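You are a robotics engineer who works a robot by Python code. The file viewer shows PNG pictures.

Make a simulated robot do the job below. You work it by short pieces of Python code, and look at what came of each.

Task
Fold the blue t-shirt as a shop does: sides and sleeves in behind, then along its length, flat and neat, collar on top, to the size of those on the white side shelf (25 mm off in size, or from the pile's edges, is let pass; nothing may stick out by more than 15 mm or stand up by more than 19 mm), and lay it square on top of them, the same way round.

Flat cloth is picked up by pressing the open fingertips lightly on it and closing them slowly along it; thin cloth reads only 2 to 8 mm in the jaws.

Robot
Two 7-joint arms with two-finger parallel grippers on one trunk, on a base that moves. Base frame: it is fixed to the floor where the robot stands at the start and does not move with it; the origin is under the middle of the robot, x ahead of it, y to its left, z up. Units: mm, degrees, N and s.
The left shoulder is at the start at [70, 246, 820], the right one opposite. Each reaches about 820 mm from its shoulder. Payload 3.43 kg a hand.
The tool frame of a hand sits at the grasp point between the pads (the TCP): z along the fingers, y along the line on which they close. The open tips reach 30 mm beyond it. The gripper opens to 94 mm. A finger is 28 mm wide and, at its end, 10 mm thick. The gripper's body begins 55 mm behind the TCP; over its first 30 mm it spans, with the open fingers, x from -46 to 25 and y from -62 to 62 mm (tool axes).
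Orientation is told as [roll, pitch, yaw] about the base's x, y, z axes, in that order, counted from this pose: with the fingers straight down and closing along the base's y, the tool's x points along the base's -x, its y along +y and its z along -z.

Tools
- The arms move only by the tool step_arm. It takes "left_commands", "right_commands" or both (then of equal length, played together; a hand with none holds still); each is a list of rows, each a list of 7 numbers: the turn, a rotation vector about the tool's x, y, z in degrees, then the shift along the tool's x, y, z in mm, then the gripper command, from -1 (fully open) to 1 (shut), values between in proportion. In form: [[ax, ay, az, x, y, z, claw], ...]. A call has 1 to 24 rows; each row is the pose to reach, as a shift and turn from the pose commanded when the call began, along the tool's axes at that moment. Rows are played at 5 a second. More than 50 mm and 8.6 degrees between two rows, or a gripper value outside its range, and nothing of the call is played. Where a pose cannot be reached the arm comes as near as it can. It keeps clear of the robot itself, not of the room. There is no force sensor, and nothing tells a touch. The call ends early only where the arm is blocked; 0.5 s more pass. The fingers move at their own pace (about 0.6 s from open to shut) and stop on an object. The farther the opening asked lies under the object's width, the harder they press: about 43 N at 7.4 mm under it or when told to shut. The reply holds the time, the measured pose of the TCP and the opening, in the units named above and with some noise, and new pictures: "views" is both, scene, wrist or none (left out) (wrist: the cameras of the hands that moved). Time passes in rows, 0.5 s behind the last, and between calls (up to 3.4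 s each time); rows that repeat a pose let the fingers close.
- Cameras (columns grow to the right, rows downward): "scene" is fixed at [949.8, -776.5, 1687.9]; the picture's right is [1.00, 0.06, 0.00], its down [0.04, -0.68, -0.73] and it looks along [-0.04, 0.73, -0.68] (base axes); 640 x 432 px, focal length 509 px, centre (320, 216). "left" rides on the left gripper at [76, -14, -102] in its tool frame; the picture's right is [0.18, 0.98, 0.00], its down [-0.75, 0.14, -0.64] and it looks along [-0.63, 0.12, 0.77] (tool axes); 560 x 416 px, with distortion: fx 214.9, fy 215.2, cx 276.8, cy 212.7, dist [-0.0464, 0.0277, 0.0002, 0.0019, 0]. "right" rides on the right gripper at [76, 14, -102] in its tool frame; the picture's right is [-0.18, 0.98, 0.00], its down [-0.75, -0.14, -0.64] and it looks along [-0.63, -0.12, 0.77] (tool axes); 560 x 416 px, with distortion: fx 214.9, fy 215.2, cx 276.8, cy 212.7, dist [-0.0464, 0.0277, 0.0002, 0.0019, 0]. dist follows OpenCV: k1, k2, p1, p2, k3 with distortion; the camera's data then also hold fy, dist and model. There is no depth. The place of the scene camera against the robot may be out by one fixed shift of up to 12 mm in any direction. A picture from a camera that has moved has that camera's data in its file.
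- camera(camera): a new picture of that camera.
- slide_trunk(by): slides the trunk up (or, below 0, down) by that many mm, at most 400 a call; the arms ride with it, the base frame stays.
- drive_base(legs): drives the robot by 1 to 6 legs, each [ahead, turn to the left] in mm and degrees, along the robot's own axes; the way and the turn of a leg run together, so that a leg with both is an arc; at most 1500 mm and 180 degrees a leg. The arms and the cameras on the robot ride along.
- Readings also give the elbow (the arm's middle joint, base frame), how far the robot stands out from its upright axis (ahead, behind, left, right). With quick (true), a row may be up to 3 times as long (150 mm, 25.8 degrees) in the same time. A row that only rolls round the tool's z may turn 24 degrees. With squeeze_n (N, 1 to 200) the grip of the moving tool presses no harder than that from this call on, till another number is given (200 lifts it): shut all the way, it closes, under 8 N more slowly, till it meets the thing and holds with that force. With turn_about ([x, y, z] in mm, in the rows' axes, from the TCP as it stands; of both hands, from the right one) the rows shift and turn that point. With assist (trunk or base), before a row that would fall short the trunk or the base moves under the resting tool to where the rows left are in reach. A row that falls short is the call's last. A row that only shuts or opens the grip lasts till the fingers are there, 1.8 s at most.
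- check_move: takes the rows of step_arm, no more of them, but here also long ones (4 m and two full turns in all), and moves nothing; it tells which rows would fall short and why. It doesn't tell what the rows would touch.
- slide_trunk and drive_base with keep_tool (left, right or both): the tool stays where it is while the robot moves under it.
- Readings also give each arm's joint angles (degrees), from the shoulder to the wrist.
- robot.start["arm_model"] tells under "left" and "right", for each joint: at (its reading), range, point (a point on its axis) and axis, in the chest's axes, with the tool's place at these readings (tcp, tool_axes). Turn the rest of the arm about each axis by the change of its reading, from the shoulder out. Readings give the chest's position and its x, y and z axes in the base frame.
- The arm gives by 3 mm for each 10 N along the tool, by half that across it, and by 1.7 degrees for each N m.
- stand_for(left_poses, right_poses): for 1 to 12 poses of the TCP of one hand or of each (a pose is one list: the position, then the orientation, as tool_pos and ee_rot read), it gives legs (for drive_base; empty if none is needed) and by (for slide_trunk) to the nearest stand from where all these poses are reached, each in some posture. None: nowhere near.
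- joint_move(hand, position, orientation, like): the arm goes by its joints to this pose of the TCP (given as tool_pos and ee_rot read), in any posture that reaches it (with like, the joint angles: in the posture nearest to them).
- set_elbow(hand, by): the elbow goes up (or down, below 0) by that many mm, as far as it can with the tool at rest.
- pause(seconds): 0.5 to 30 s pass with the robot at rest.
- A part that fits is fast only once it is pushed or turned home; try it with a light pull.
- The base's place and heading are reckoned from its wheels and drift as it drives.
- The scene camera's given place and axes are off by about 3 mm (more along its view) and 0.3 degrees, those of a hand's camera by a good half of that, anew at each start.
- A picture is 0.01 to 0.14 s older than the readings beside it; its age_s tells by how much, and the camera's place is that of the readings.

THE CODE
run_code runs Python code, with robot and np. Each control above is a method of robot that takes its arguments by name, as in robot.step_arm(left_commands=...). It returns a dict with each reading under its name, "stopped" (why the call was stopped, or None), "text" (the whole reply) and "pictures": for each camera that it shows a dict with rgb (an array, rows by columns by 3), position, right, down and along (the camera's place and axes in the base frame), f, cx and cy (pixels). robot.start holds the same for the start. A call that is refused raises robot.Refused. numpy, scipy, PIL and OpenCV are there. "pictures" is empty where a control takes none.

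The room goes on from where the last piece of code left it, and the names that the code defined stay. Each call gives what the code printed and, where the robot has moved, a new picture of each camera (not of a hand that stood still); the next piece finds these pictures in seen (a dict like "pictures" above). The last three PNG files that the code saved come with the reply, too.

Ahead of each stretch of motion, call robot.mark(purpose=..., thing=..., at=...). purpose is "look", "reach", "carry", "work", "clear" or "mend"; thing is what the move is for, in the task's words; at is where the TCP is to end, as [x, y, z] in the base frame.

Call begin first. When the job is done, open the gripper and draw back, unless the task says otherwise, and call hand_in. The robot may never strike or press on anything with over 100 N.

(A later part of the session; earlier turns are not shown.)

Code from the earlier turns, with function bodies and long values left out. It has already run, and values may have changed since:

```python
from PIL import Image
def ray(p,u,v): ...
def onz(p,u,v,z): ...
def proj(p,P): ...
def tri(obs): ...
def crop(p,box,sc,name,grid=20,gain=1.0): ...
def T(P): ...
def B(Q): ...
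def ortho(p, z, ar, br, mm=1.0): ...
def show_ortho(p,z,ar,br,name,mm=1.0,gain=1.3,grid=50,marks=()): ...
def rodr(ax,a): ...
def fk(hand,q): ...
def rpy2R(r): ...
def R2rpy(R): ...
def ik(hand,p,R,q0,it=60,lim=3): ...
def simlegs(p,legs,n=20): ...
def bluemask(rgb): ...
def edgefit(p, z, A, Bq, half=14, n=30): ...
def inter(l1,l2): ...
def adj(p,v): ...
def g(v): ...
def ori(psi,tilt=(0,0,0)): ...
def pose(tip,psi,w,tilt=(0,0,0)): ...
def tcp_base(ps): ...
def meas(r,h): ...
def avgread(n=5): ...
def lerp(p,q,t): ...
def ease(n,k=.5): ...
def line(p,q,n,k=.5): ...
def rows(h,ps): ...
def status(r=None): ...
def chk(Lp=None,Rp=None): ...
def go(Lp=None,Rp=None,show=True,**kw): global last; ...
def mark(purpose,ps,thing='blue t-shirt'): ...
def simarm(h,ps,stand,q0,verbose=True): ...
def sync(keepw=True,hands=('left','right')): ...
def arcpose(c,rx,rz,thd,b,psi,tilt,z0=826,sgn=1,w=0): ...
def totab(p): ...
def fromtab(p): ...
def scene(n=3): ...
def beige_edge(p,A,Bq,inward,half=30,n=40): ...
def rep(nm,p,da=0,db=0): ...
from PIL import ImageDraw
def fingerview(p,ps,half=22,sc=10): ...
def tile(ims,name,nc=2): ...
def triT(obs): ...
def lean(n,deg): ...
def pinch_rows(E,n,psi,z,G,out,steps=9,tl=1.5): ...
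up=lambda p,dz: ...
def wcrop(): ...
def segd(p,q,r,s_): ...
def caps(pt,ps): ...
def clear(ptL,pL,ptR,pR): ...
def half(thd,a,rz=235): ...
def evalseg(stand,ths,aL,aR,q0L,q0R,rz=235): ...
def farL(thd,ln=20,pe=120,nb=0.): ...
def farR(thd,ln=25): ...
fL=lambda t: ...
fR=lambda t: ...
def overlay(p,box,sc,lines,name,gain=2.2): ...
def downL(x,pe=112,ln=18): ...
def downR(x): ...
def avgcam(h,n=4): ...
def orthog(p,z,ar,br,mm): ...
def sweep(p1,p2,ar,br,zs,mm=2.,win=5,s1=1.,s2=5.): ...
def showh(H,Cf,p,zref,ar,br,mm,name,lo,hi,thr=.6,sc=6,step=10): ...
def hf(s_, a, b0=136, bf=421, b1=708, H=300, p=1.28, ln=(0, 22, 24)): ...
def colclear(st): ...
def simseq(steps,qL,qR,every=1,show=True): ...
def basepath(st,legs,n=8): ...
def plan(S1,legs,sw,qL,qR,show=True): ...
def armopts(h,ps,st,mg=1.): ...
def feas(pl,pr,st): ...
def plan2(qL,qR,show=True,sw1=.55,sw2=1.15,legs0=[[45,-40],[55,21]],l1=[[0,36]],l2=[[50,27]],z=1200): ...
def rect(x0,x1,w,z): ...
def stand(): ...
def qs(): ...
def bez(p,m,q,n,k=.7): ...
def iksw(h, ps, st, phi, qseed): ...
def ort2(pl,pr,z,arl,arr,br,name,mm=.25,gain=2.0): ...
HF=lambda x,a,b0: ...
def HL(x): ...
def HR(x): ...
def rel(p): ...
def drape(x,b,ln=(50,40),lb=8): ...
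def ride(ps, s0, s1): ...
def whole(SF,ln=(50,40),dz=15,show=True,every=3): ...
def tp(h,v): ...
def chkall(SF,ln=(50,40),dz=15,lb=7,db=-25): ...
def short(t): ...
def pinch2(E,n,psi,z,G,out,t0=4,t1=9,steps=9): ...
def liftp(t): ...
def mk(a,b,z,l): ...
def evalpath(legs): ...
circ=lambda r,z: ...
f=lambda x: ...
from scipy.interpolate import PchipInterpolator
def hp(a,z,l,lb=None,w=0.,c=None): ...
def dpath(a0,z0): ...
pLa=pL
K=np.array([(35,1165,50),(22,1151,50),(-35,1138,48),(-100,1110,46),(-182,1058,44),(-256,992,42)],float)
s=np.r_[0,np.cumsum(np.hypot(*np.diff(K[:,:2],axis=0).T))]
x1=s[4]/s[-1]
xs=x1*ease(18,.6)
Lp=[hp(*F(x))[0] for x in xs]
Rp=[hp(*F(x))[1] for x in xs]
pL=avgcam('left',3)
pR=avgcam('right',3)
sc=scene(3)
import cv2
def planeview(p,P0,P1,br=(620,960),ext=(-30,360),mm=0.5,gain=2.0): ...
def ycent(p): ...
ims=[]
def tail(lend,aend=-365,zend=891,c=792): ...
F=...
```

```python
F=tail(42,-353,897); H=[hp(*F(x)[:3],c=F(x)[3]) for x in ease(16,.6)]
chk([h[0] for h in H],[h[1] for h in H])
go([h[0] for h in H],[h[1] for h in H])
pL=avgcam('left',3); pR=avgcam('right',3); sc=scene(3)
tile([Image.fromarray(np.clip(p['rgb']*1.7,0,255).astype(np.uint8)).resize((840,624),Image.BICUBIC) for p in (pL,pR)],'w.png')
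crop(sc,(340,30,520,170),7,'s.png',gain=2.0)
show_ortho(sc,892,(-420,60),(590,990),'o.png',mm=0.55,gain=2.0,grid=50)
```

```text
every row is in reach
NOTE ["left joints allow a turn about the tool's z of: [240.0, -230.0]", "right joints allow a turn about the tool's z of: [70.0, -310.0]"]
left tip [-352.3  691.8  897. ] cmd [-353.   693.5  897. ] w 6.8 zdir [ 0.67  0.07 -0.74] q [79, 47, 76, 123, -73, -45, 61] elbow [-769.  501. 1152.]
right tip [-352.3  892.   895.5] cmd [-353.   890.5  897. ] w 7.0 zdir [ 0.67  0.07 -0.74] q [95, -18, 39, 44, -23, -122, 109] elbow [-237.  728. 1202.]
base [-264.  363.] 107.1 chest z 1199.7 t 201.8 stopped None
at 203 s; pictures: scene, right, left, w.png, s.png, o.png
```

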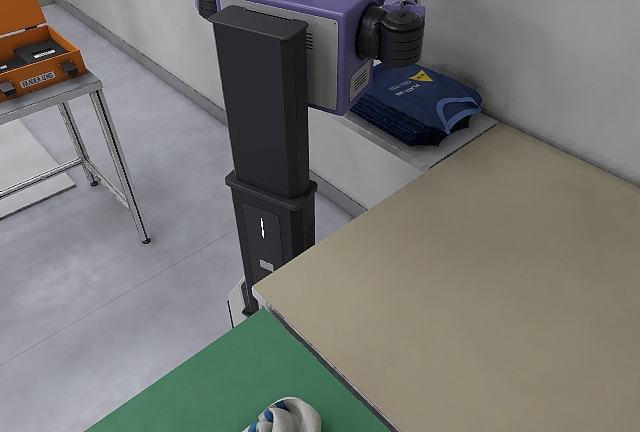

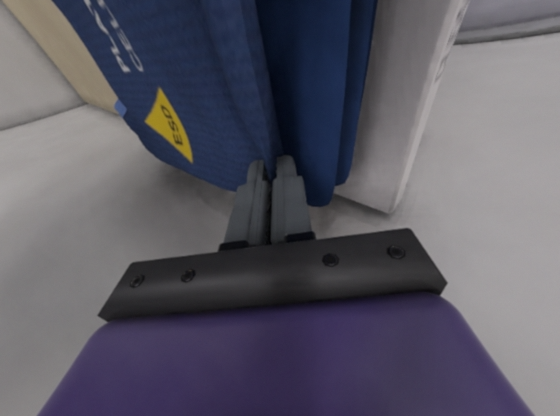

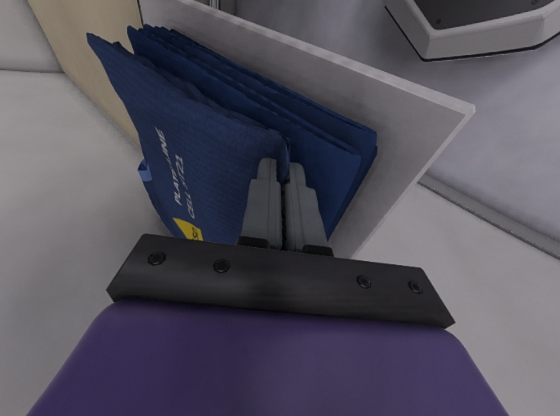

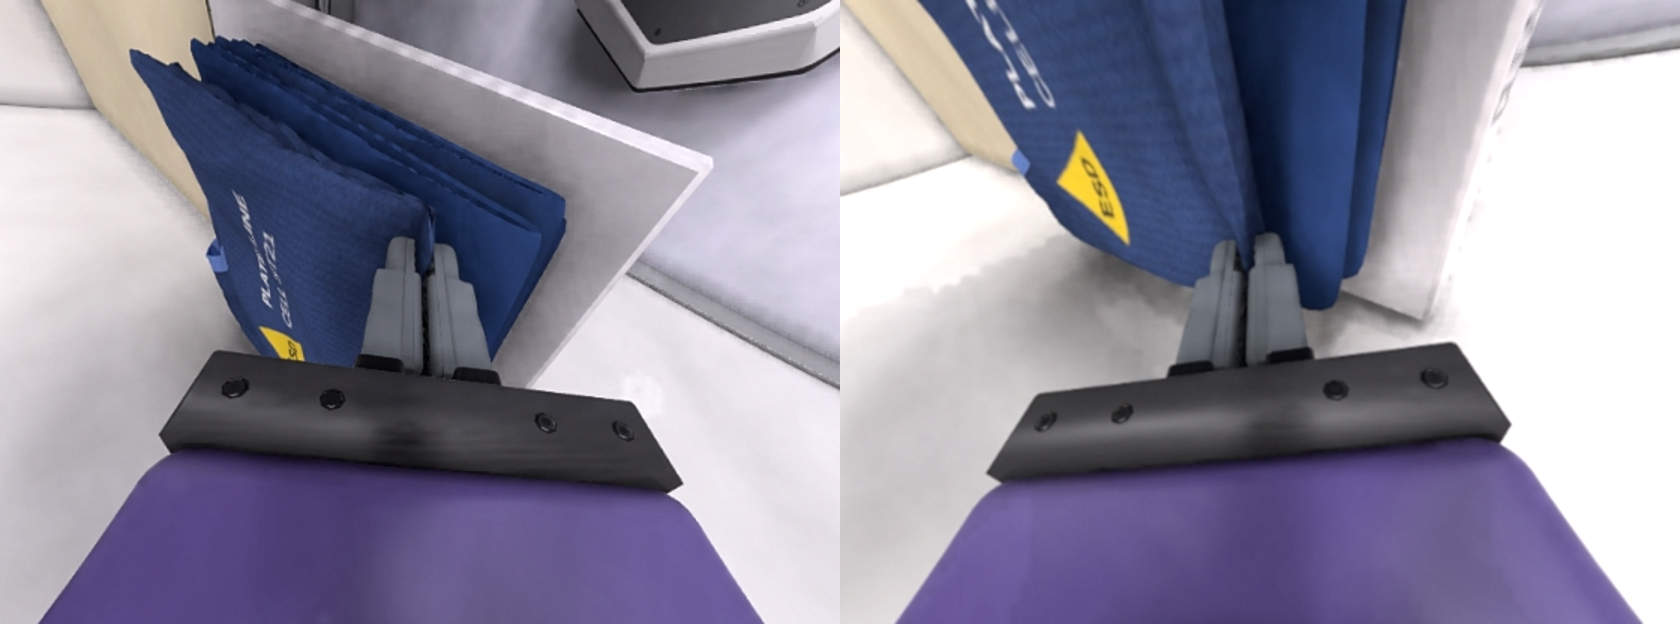

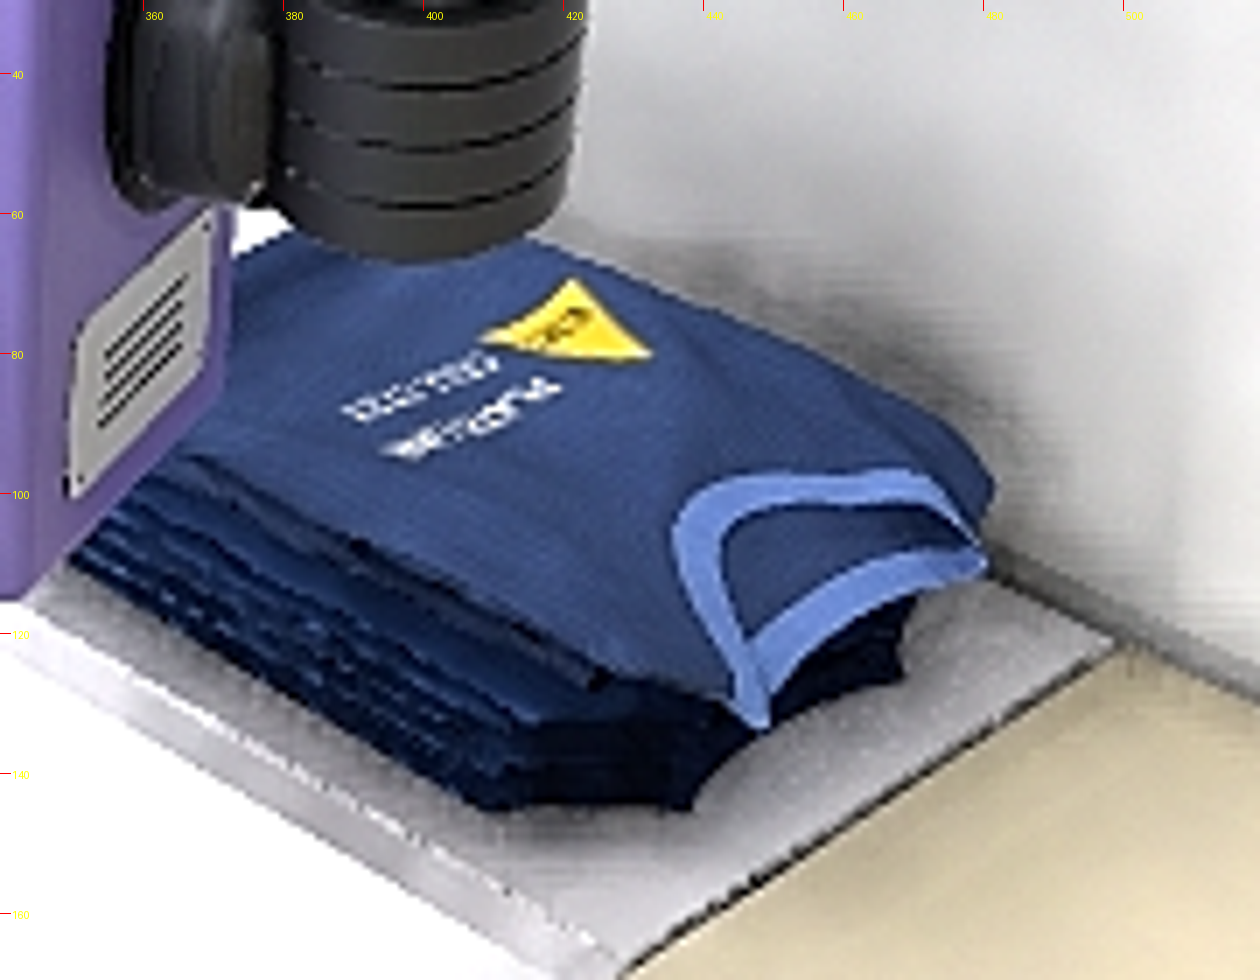

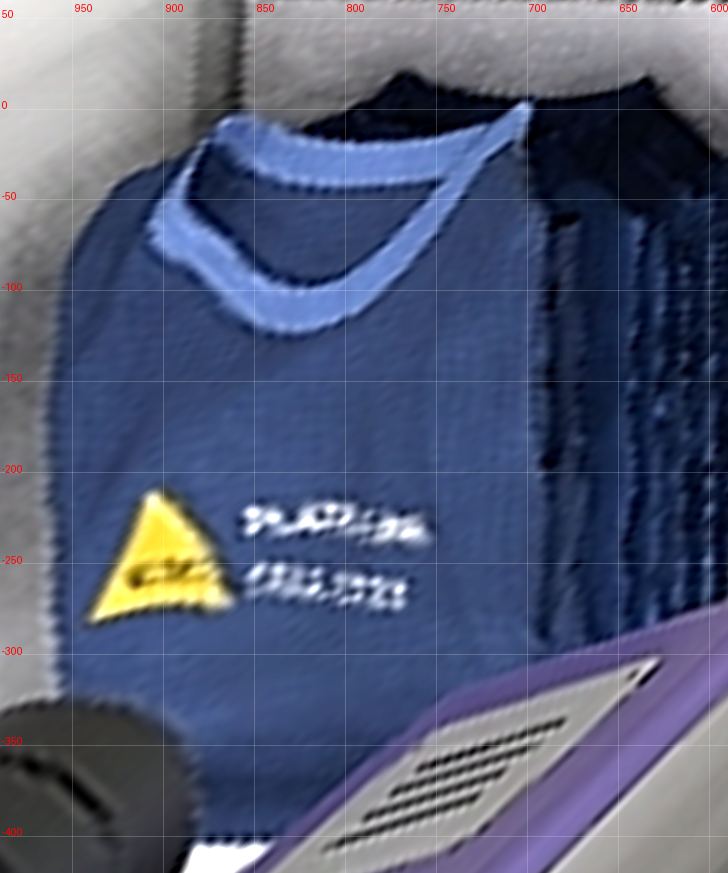

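```python
crop(pL,(70,10,310,250),5,'t.png',gain=2.2,grid=10)
crop(pR,(50,0,350,230),4,'w.png',gain=2.2,grid=10)
crop(sc,(380,50,495,145),10,'s.png',gain=2.2,grid=10)
print(T(pL['position']).round(0),T(pR['position']).round(0))
```

```text
[-425.  607. 1002.] [-450.  808.  981.]
at 203 s; pictures: t.png, w.png, s.png
```

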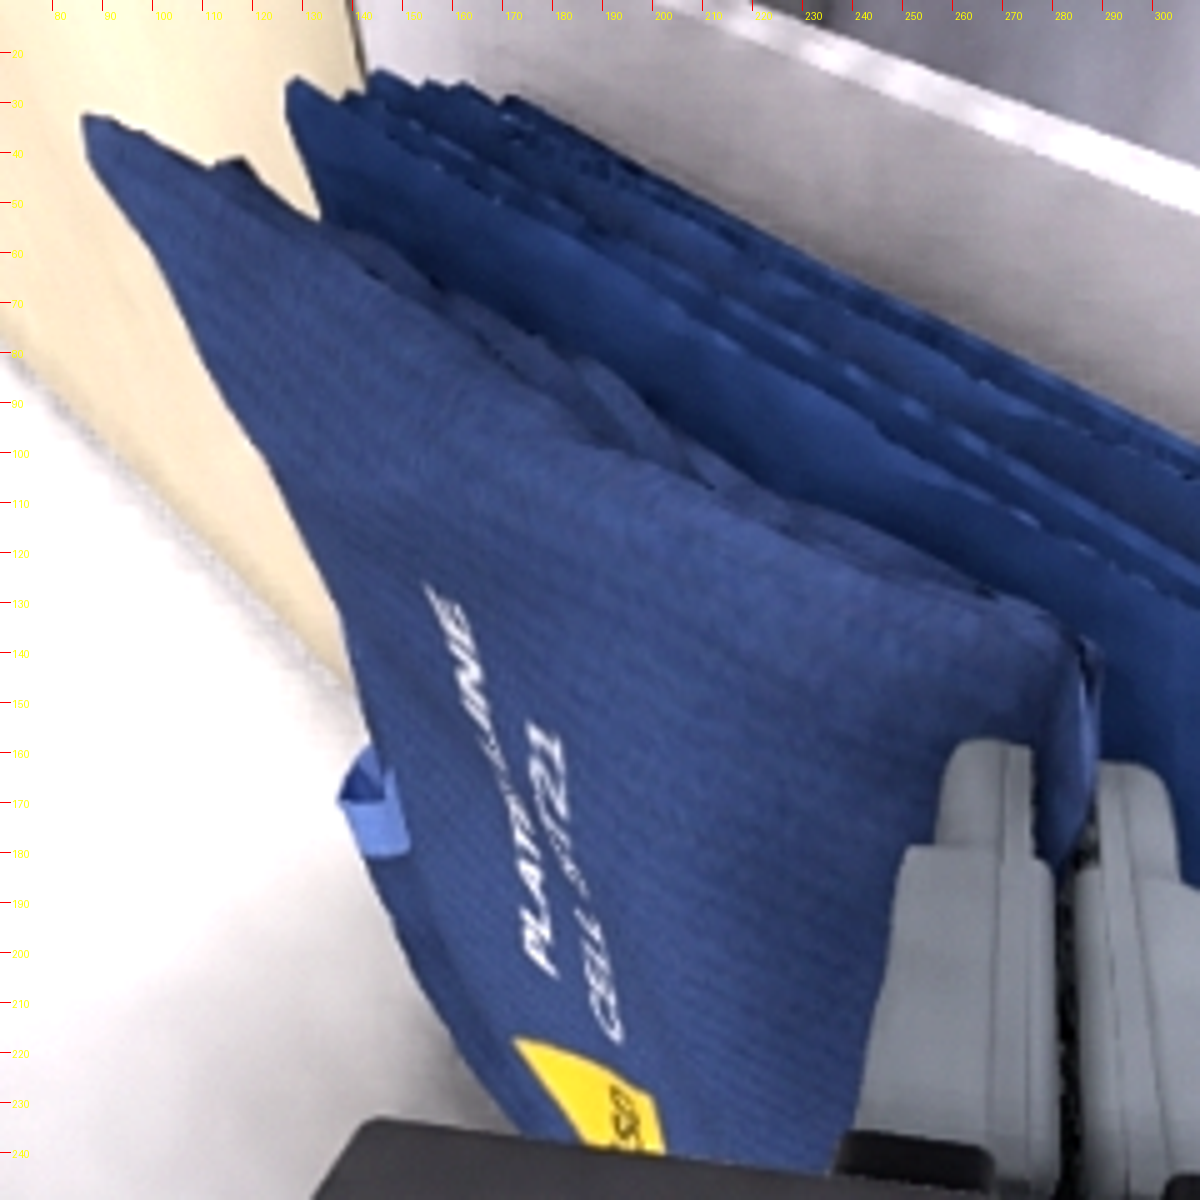

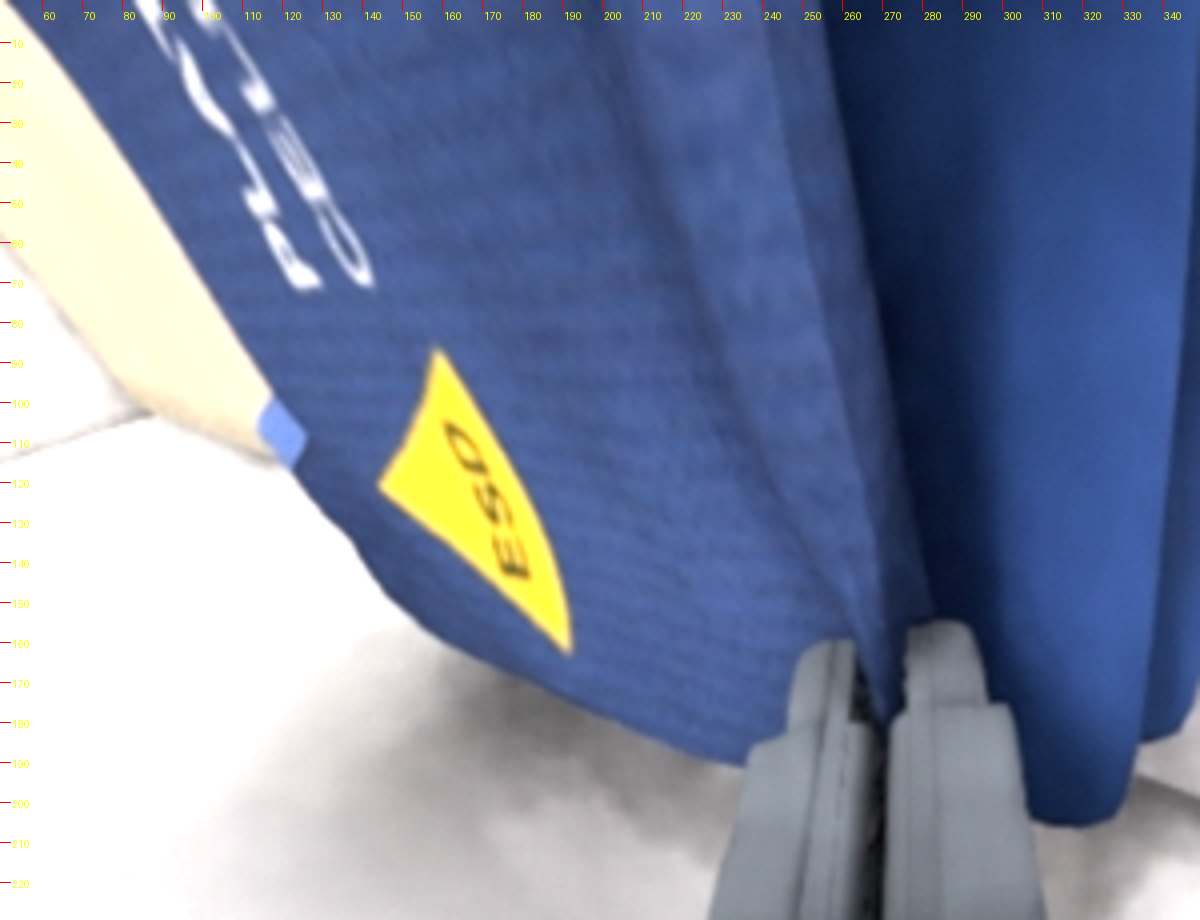

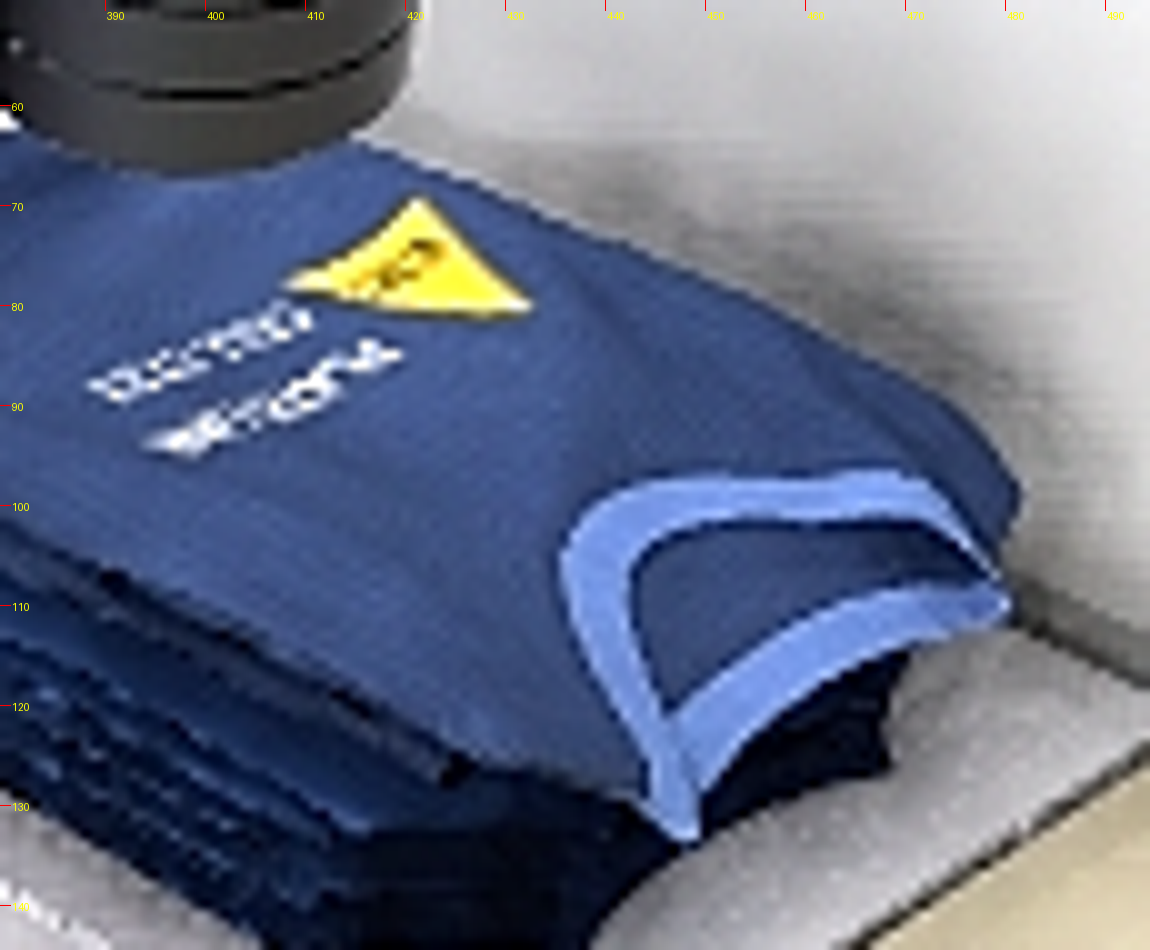

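```python
F_={'tri near corner':[(pL,172.5,217.5),(pR,159,86),(sc,407.5,78)],
'tri apex':[(pR,143.5,121),(sc,433,80)],
'tri far':[(pR,192,163),(sc,421.2,69)],
'P':[(pL,179,204),(pR,126,71),(sc,418.5,84)],
'C':[(pL,193,217),(pR,141,70),(sc,409.5,80)],
'E end':[(pL,158,129),(sc,396,94.5)],
'1 end':[(pL,178.5,155),(sc,389.5,88.5)],
'collar hump':[(pL,143,173),(pR,117,108),(sc,468,98.5)],
'near shoulder':[(pL,86.5,33),(sc,426,126)],
'hem corner':[(pL,117,41),(sc,423.5,128)],
'pile shoulder':[(pL,128,25),(sc,415.5,132.5)]}
for k,v in F_.items():
    print(k,triT(v), triT(v[:2]) if len(v)==3 else '')
ims=[]
for p,z in((pL,874),(pL,895),(pR,874),(pR,895)):
    show_ortho(p,z,(-420,20),(620,980),'t.png',mm=0.7,gain=2.0,grid=50); ims.append(Image.open('t.png').copy())
tile(ims,'o.png',nc=2)
```

```text
tri near corner (array([-239.7,  825. ,  915.9]), [18.1, 17.8, 6.4]) (array([-214.2,  838.3,  906.3]), [15.0, 15.0])
tri apex (array([-184.5,  868.2,  914.3]), [3.3, 3.3]) 
tri far (array([-255.8,  901.3,  913.1]), [2.8, 2.8]) 
P (array([-204.9,  823.9,  908.6]), [2.2, 2.0, 4.0]) (array([-206. ,  822.3,  907.4]), [0.4, 0.4])
C (array([-239. ,  823.1,  908.3]), [3.0, 1.4, 4.3]) (array([-237.9,  822.4,  906. ]), [0.6, 0.6])
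E end (array([-203.4,  717.4,  916.5]), [2.3, 2.3]) 
1 end (array([-239.3,  729.4,  916.3]), [2.9, 2.9]) 
collar hump (array([-54.3, 867.3, 901.7]), [5.5, 1.3, 6.8]) (array([-49.3, 867.5, 897.6]), [1.7, 1.7])
near shoulder (array([-48.8, 667. , 908.7]), [2.5, 2.5]) 
hem corner (array([-62.1, 672.3, 888.3]), [2.8, 2.8]) 
pile shoulder (array([-74.2, 654.4, 875.9]), [2.8, 2.8])
at 203 s; pictures: t.png, o.png
```

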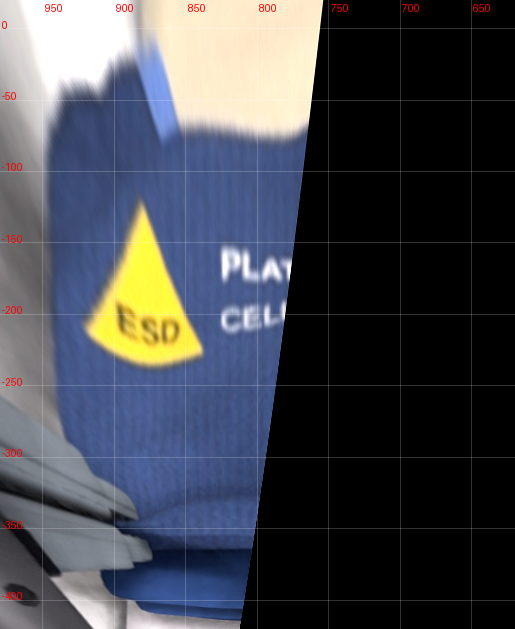

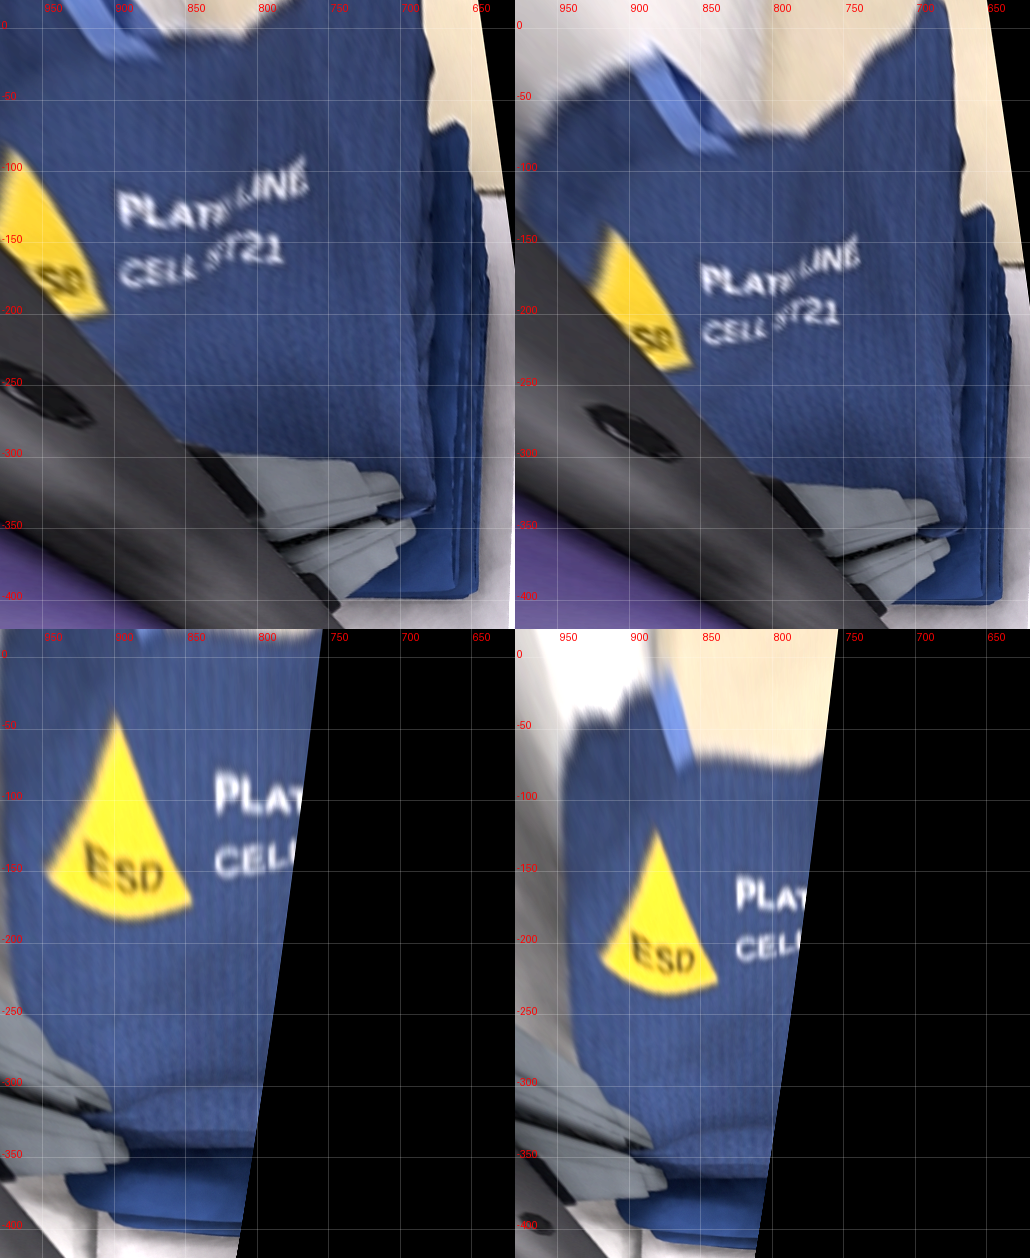

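```python
c=791.5
fin=[hp(-353-20*t,897-6*t,42-2*t,c=c) for t in ease(4,.7)]
def test(H,nm):
    r=robot.check_move(left_commands=rows('left',[h[0] for h in H]),right_commands=rows('right',[h[1] for h in H])); print(nm,short(r['text']),r['text'][:200] if 'short' in r['text'] else '')
test(fin,'fin')
op=[hp(-373,892,40,w=12,c=c),hp(-373,893,40,w=20,c=c)]
for nm,W in (('a',[(-383,897,37),(-395,904,33),(-405,915,28),(-410,935,22),(-405,965,15)]),
             ('b',[(-383,896,34),(-396,900,27),(-407,910,20),(-410,935,14),(-405,965,10)]),
             ('c',[(-383,899,39),(-394,908,37),(-402,922,33),(-405,945,26),(-400,975,18)])):
    test(fin+op+[hp(a,z,l,w=20,c=c) for a,z,l in W],nm)
```

```text
fin OK 
a OK 
b OK 
c OK
at 203 s; pictures: scene
```

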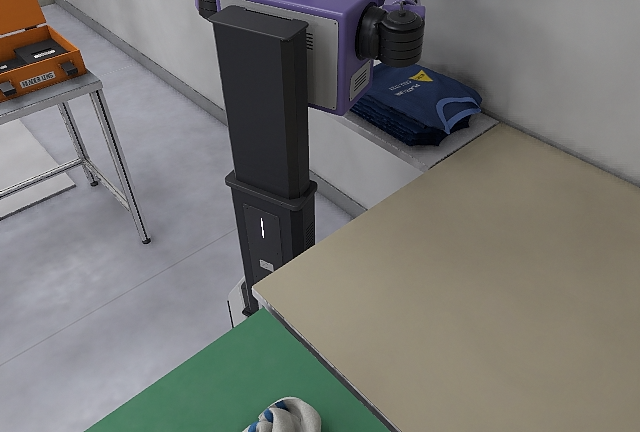

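```python
mark('carry',fin[-1][0])
go([h[0] for h in fin],[h[1] for h in fin])
pL=avgcam('left',3); pR=avgcam('right',3); sc=scene(3)
tile([Image.fromarray(np.clip(p['rgb']*1.9,0,255).astype(np.uint8)).crop((60,0,420,270)).resize((900,675),Image.BICUBIC) for p in (pL,pR)],'w.png')
crop(sc,(340,30,520,170),7,'s.png',gain=2.0)
```

```text
NOTE ["left joints allow a turn about the tool's z of: [230.0, -230.0]", "right joints allow a turn about the tool's z of: [60.0, -300.0]"]
left tip [-371.1  691.6  890.8] cmd [-373.  693.  891.] w 7.0 zdir [ 0.65  0.07 -0.76] q [80, 50, 74, 124, -73, -45, 59] elbow [-775.  491. 1157.]
right tip [-372.9  890.2  892.7] cmd [-373.  890.  891.] w 7.5 zdir [ 0.65  0.07 -0.76] q [90, -21, 43, 35, -26, -125, 109] elbow [-245.  717. 1181.]
base [-264.  363.] 107.1 chest z 1203.4 t 204.3 stopped None
at 204 s; pictures: scene, right, left, w.png, s.png
```

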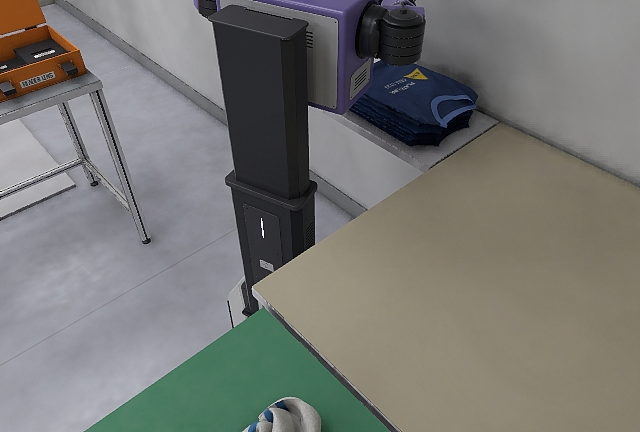

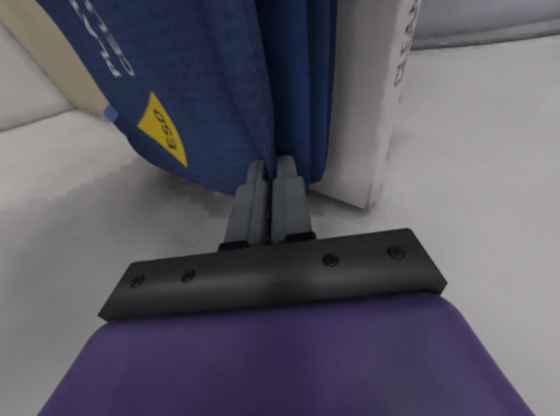

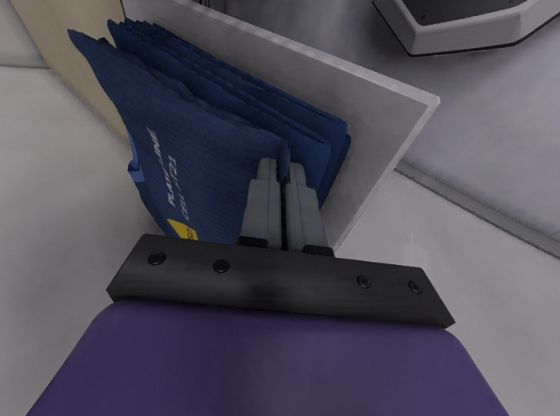

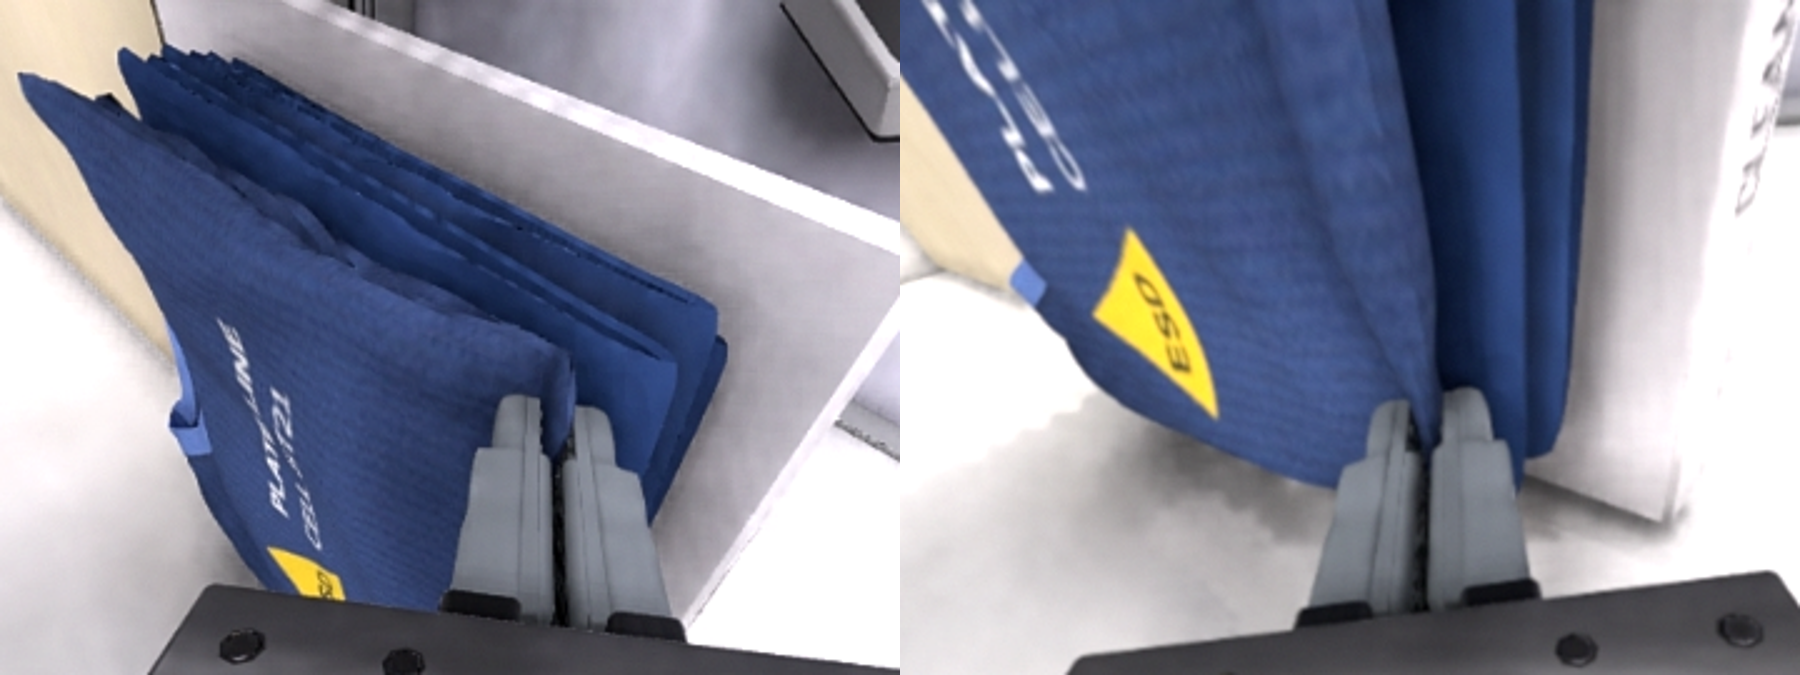

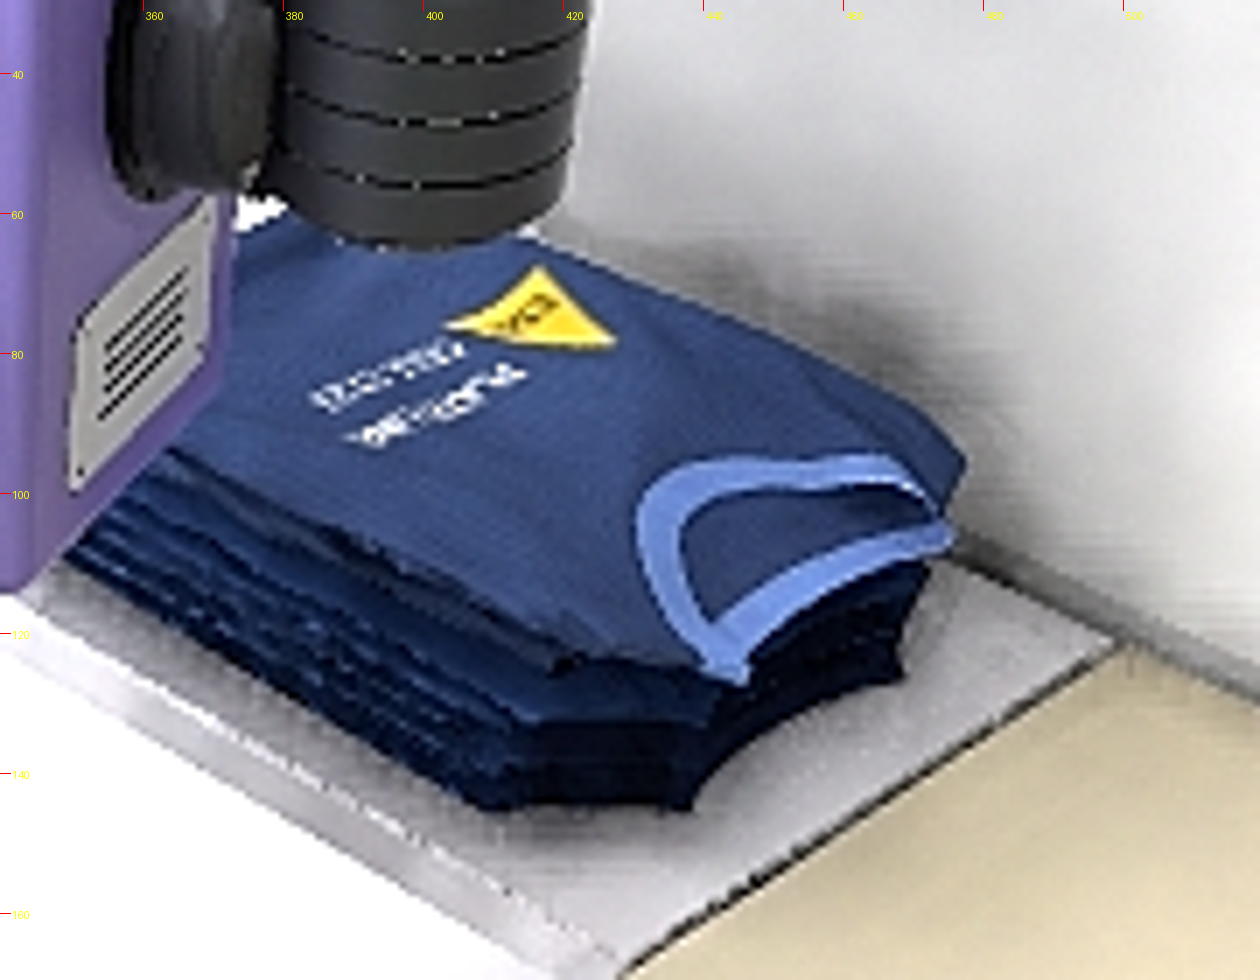

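```python
W=[(-381,896,38),(-391,901,35),(-401,908,31),(-408,920,27),(-410,938,22),(-406,960,17),(-398,980,12),(-392,990,10)]
H=op+[op[-1]]+[hp(a,z,l,w=20,c=c) for a,z,l in W]
test(H,'out')
mark('clear',H[-1][0])
go([h[0] for h in H],[h[1] for h in H])
pL=avgcam('left',4); pR=avgcam('right',4); sc=scene(3)
tile([Image.fromarray(np.clip(p['rgb']*1.9,0,255).astype(np.uint8)).crop((0,0,420,315)).resize((900,675),Image.BICUBIC) for p in (pL,pR)],'w.png')
crop(sc,(340,30,520,170),7,'s.png',gain=2.0)
```

```text
out OK 
NOTE ["left joints allow a turn about the tool's z of: [310.0, -170.0]", "right joints allow a turn about the tool's z of: [90.0, -310.0]"]
left tip [-391.1  690.7  990.4] cmd [-392.  693.  990.] w 20.1 zdir [ 0.18  0.07 -0.98] q [109, 35, 74, 128, -59, -78, 94] elbow [-730.  545. 1276.]
right tip [-393.5  892.9  989.2] cmd [-392.  890.  990.] w 20.0 zdir [ 0.18  0.07 -0.98] q [114, 5, 57, 74, -35, -94, 103] elbow [-131.  761. 1306.]
base [-264.  363.] 107.1 chest z 1203.4 t 207.3 stopped None
at 207 s; pictures: scene, right, left, w.png, s.png
```

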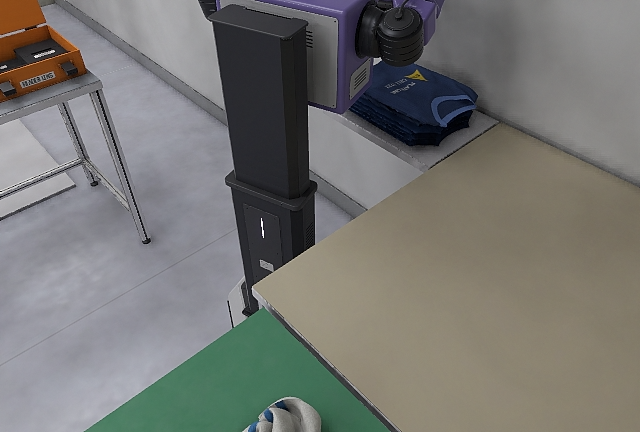

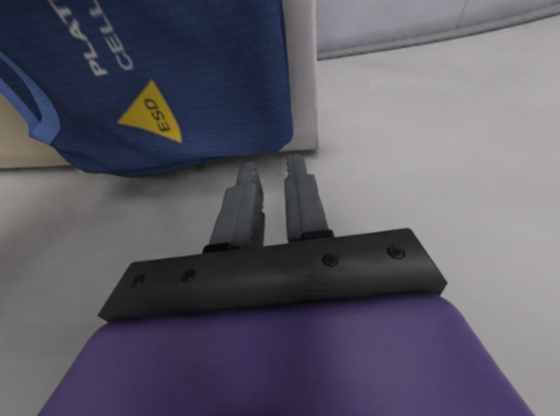

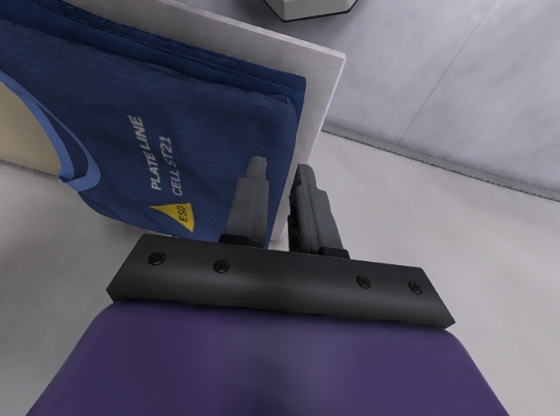

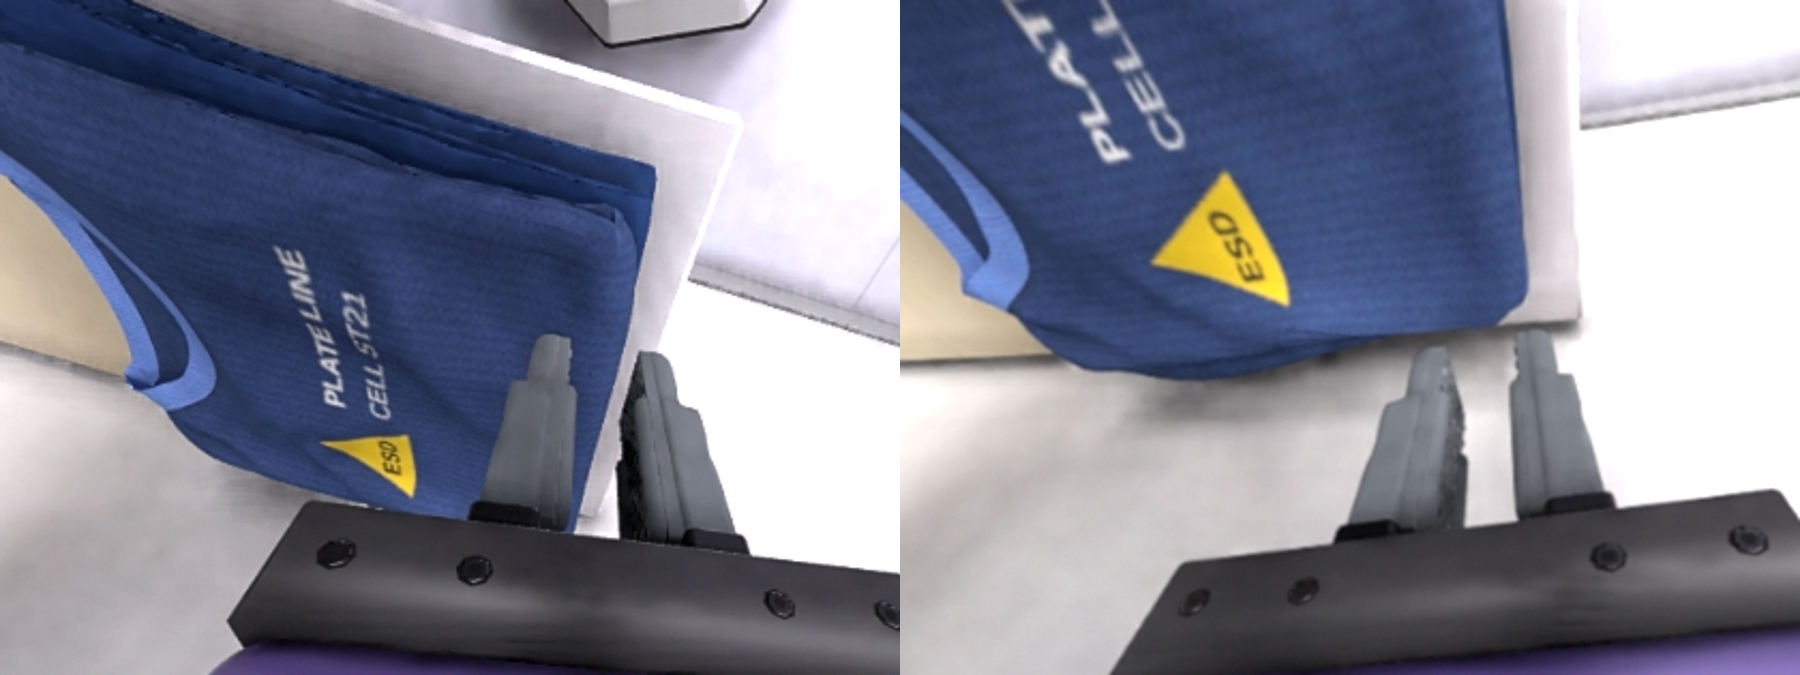

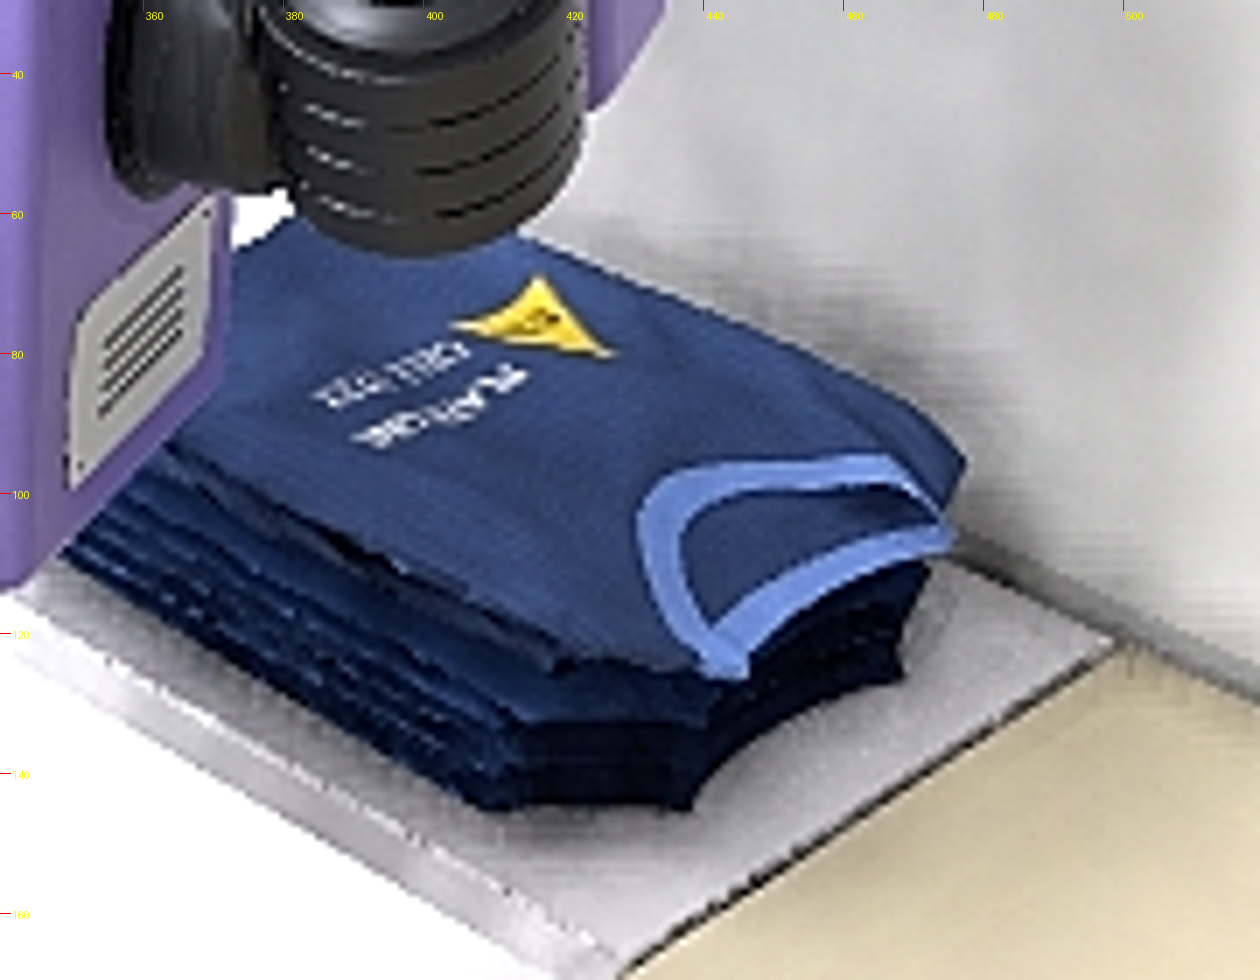

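```python
ims=[]
for p,z in((pL,897),(pR,897),(sc,900)):
    show_ortho(p,z,(-420,20),(620,990),'t.png',mm=0.62,gain=2.1,grid=50); ims.append(Image.open('t.png').copy())
tile(ims,'o.png',nc=3)
crop(pL,(0,0,320,260),4,'t.png',gain=2.2,grid=20)
crop(pR,(0,0,320,200),4,'w.png',gain=2.2,grid=20)
print(T(pL['position']).round(0),T(pR['position']).round(0))
```

```text
[-400.  606. 1118.] [-432.  808. 1112.]
at 207 s; pictures: o.png, t.png, w.png
```

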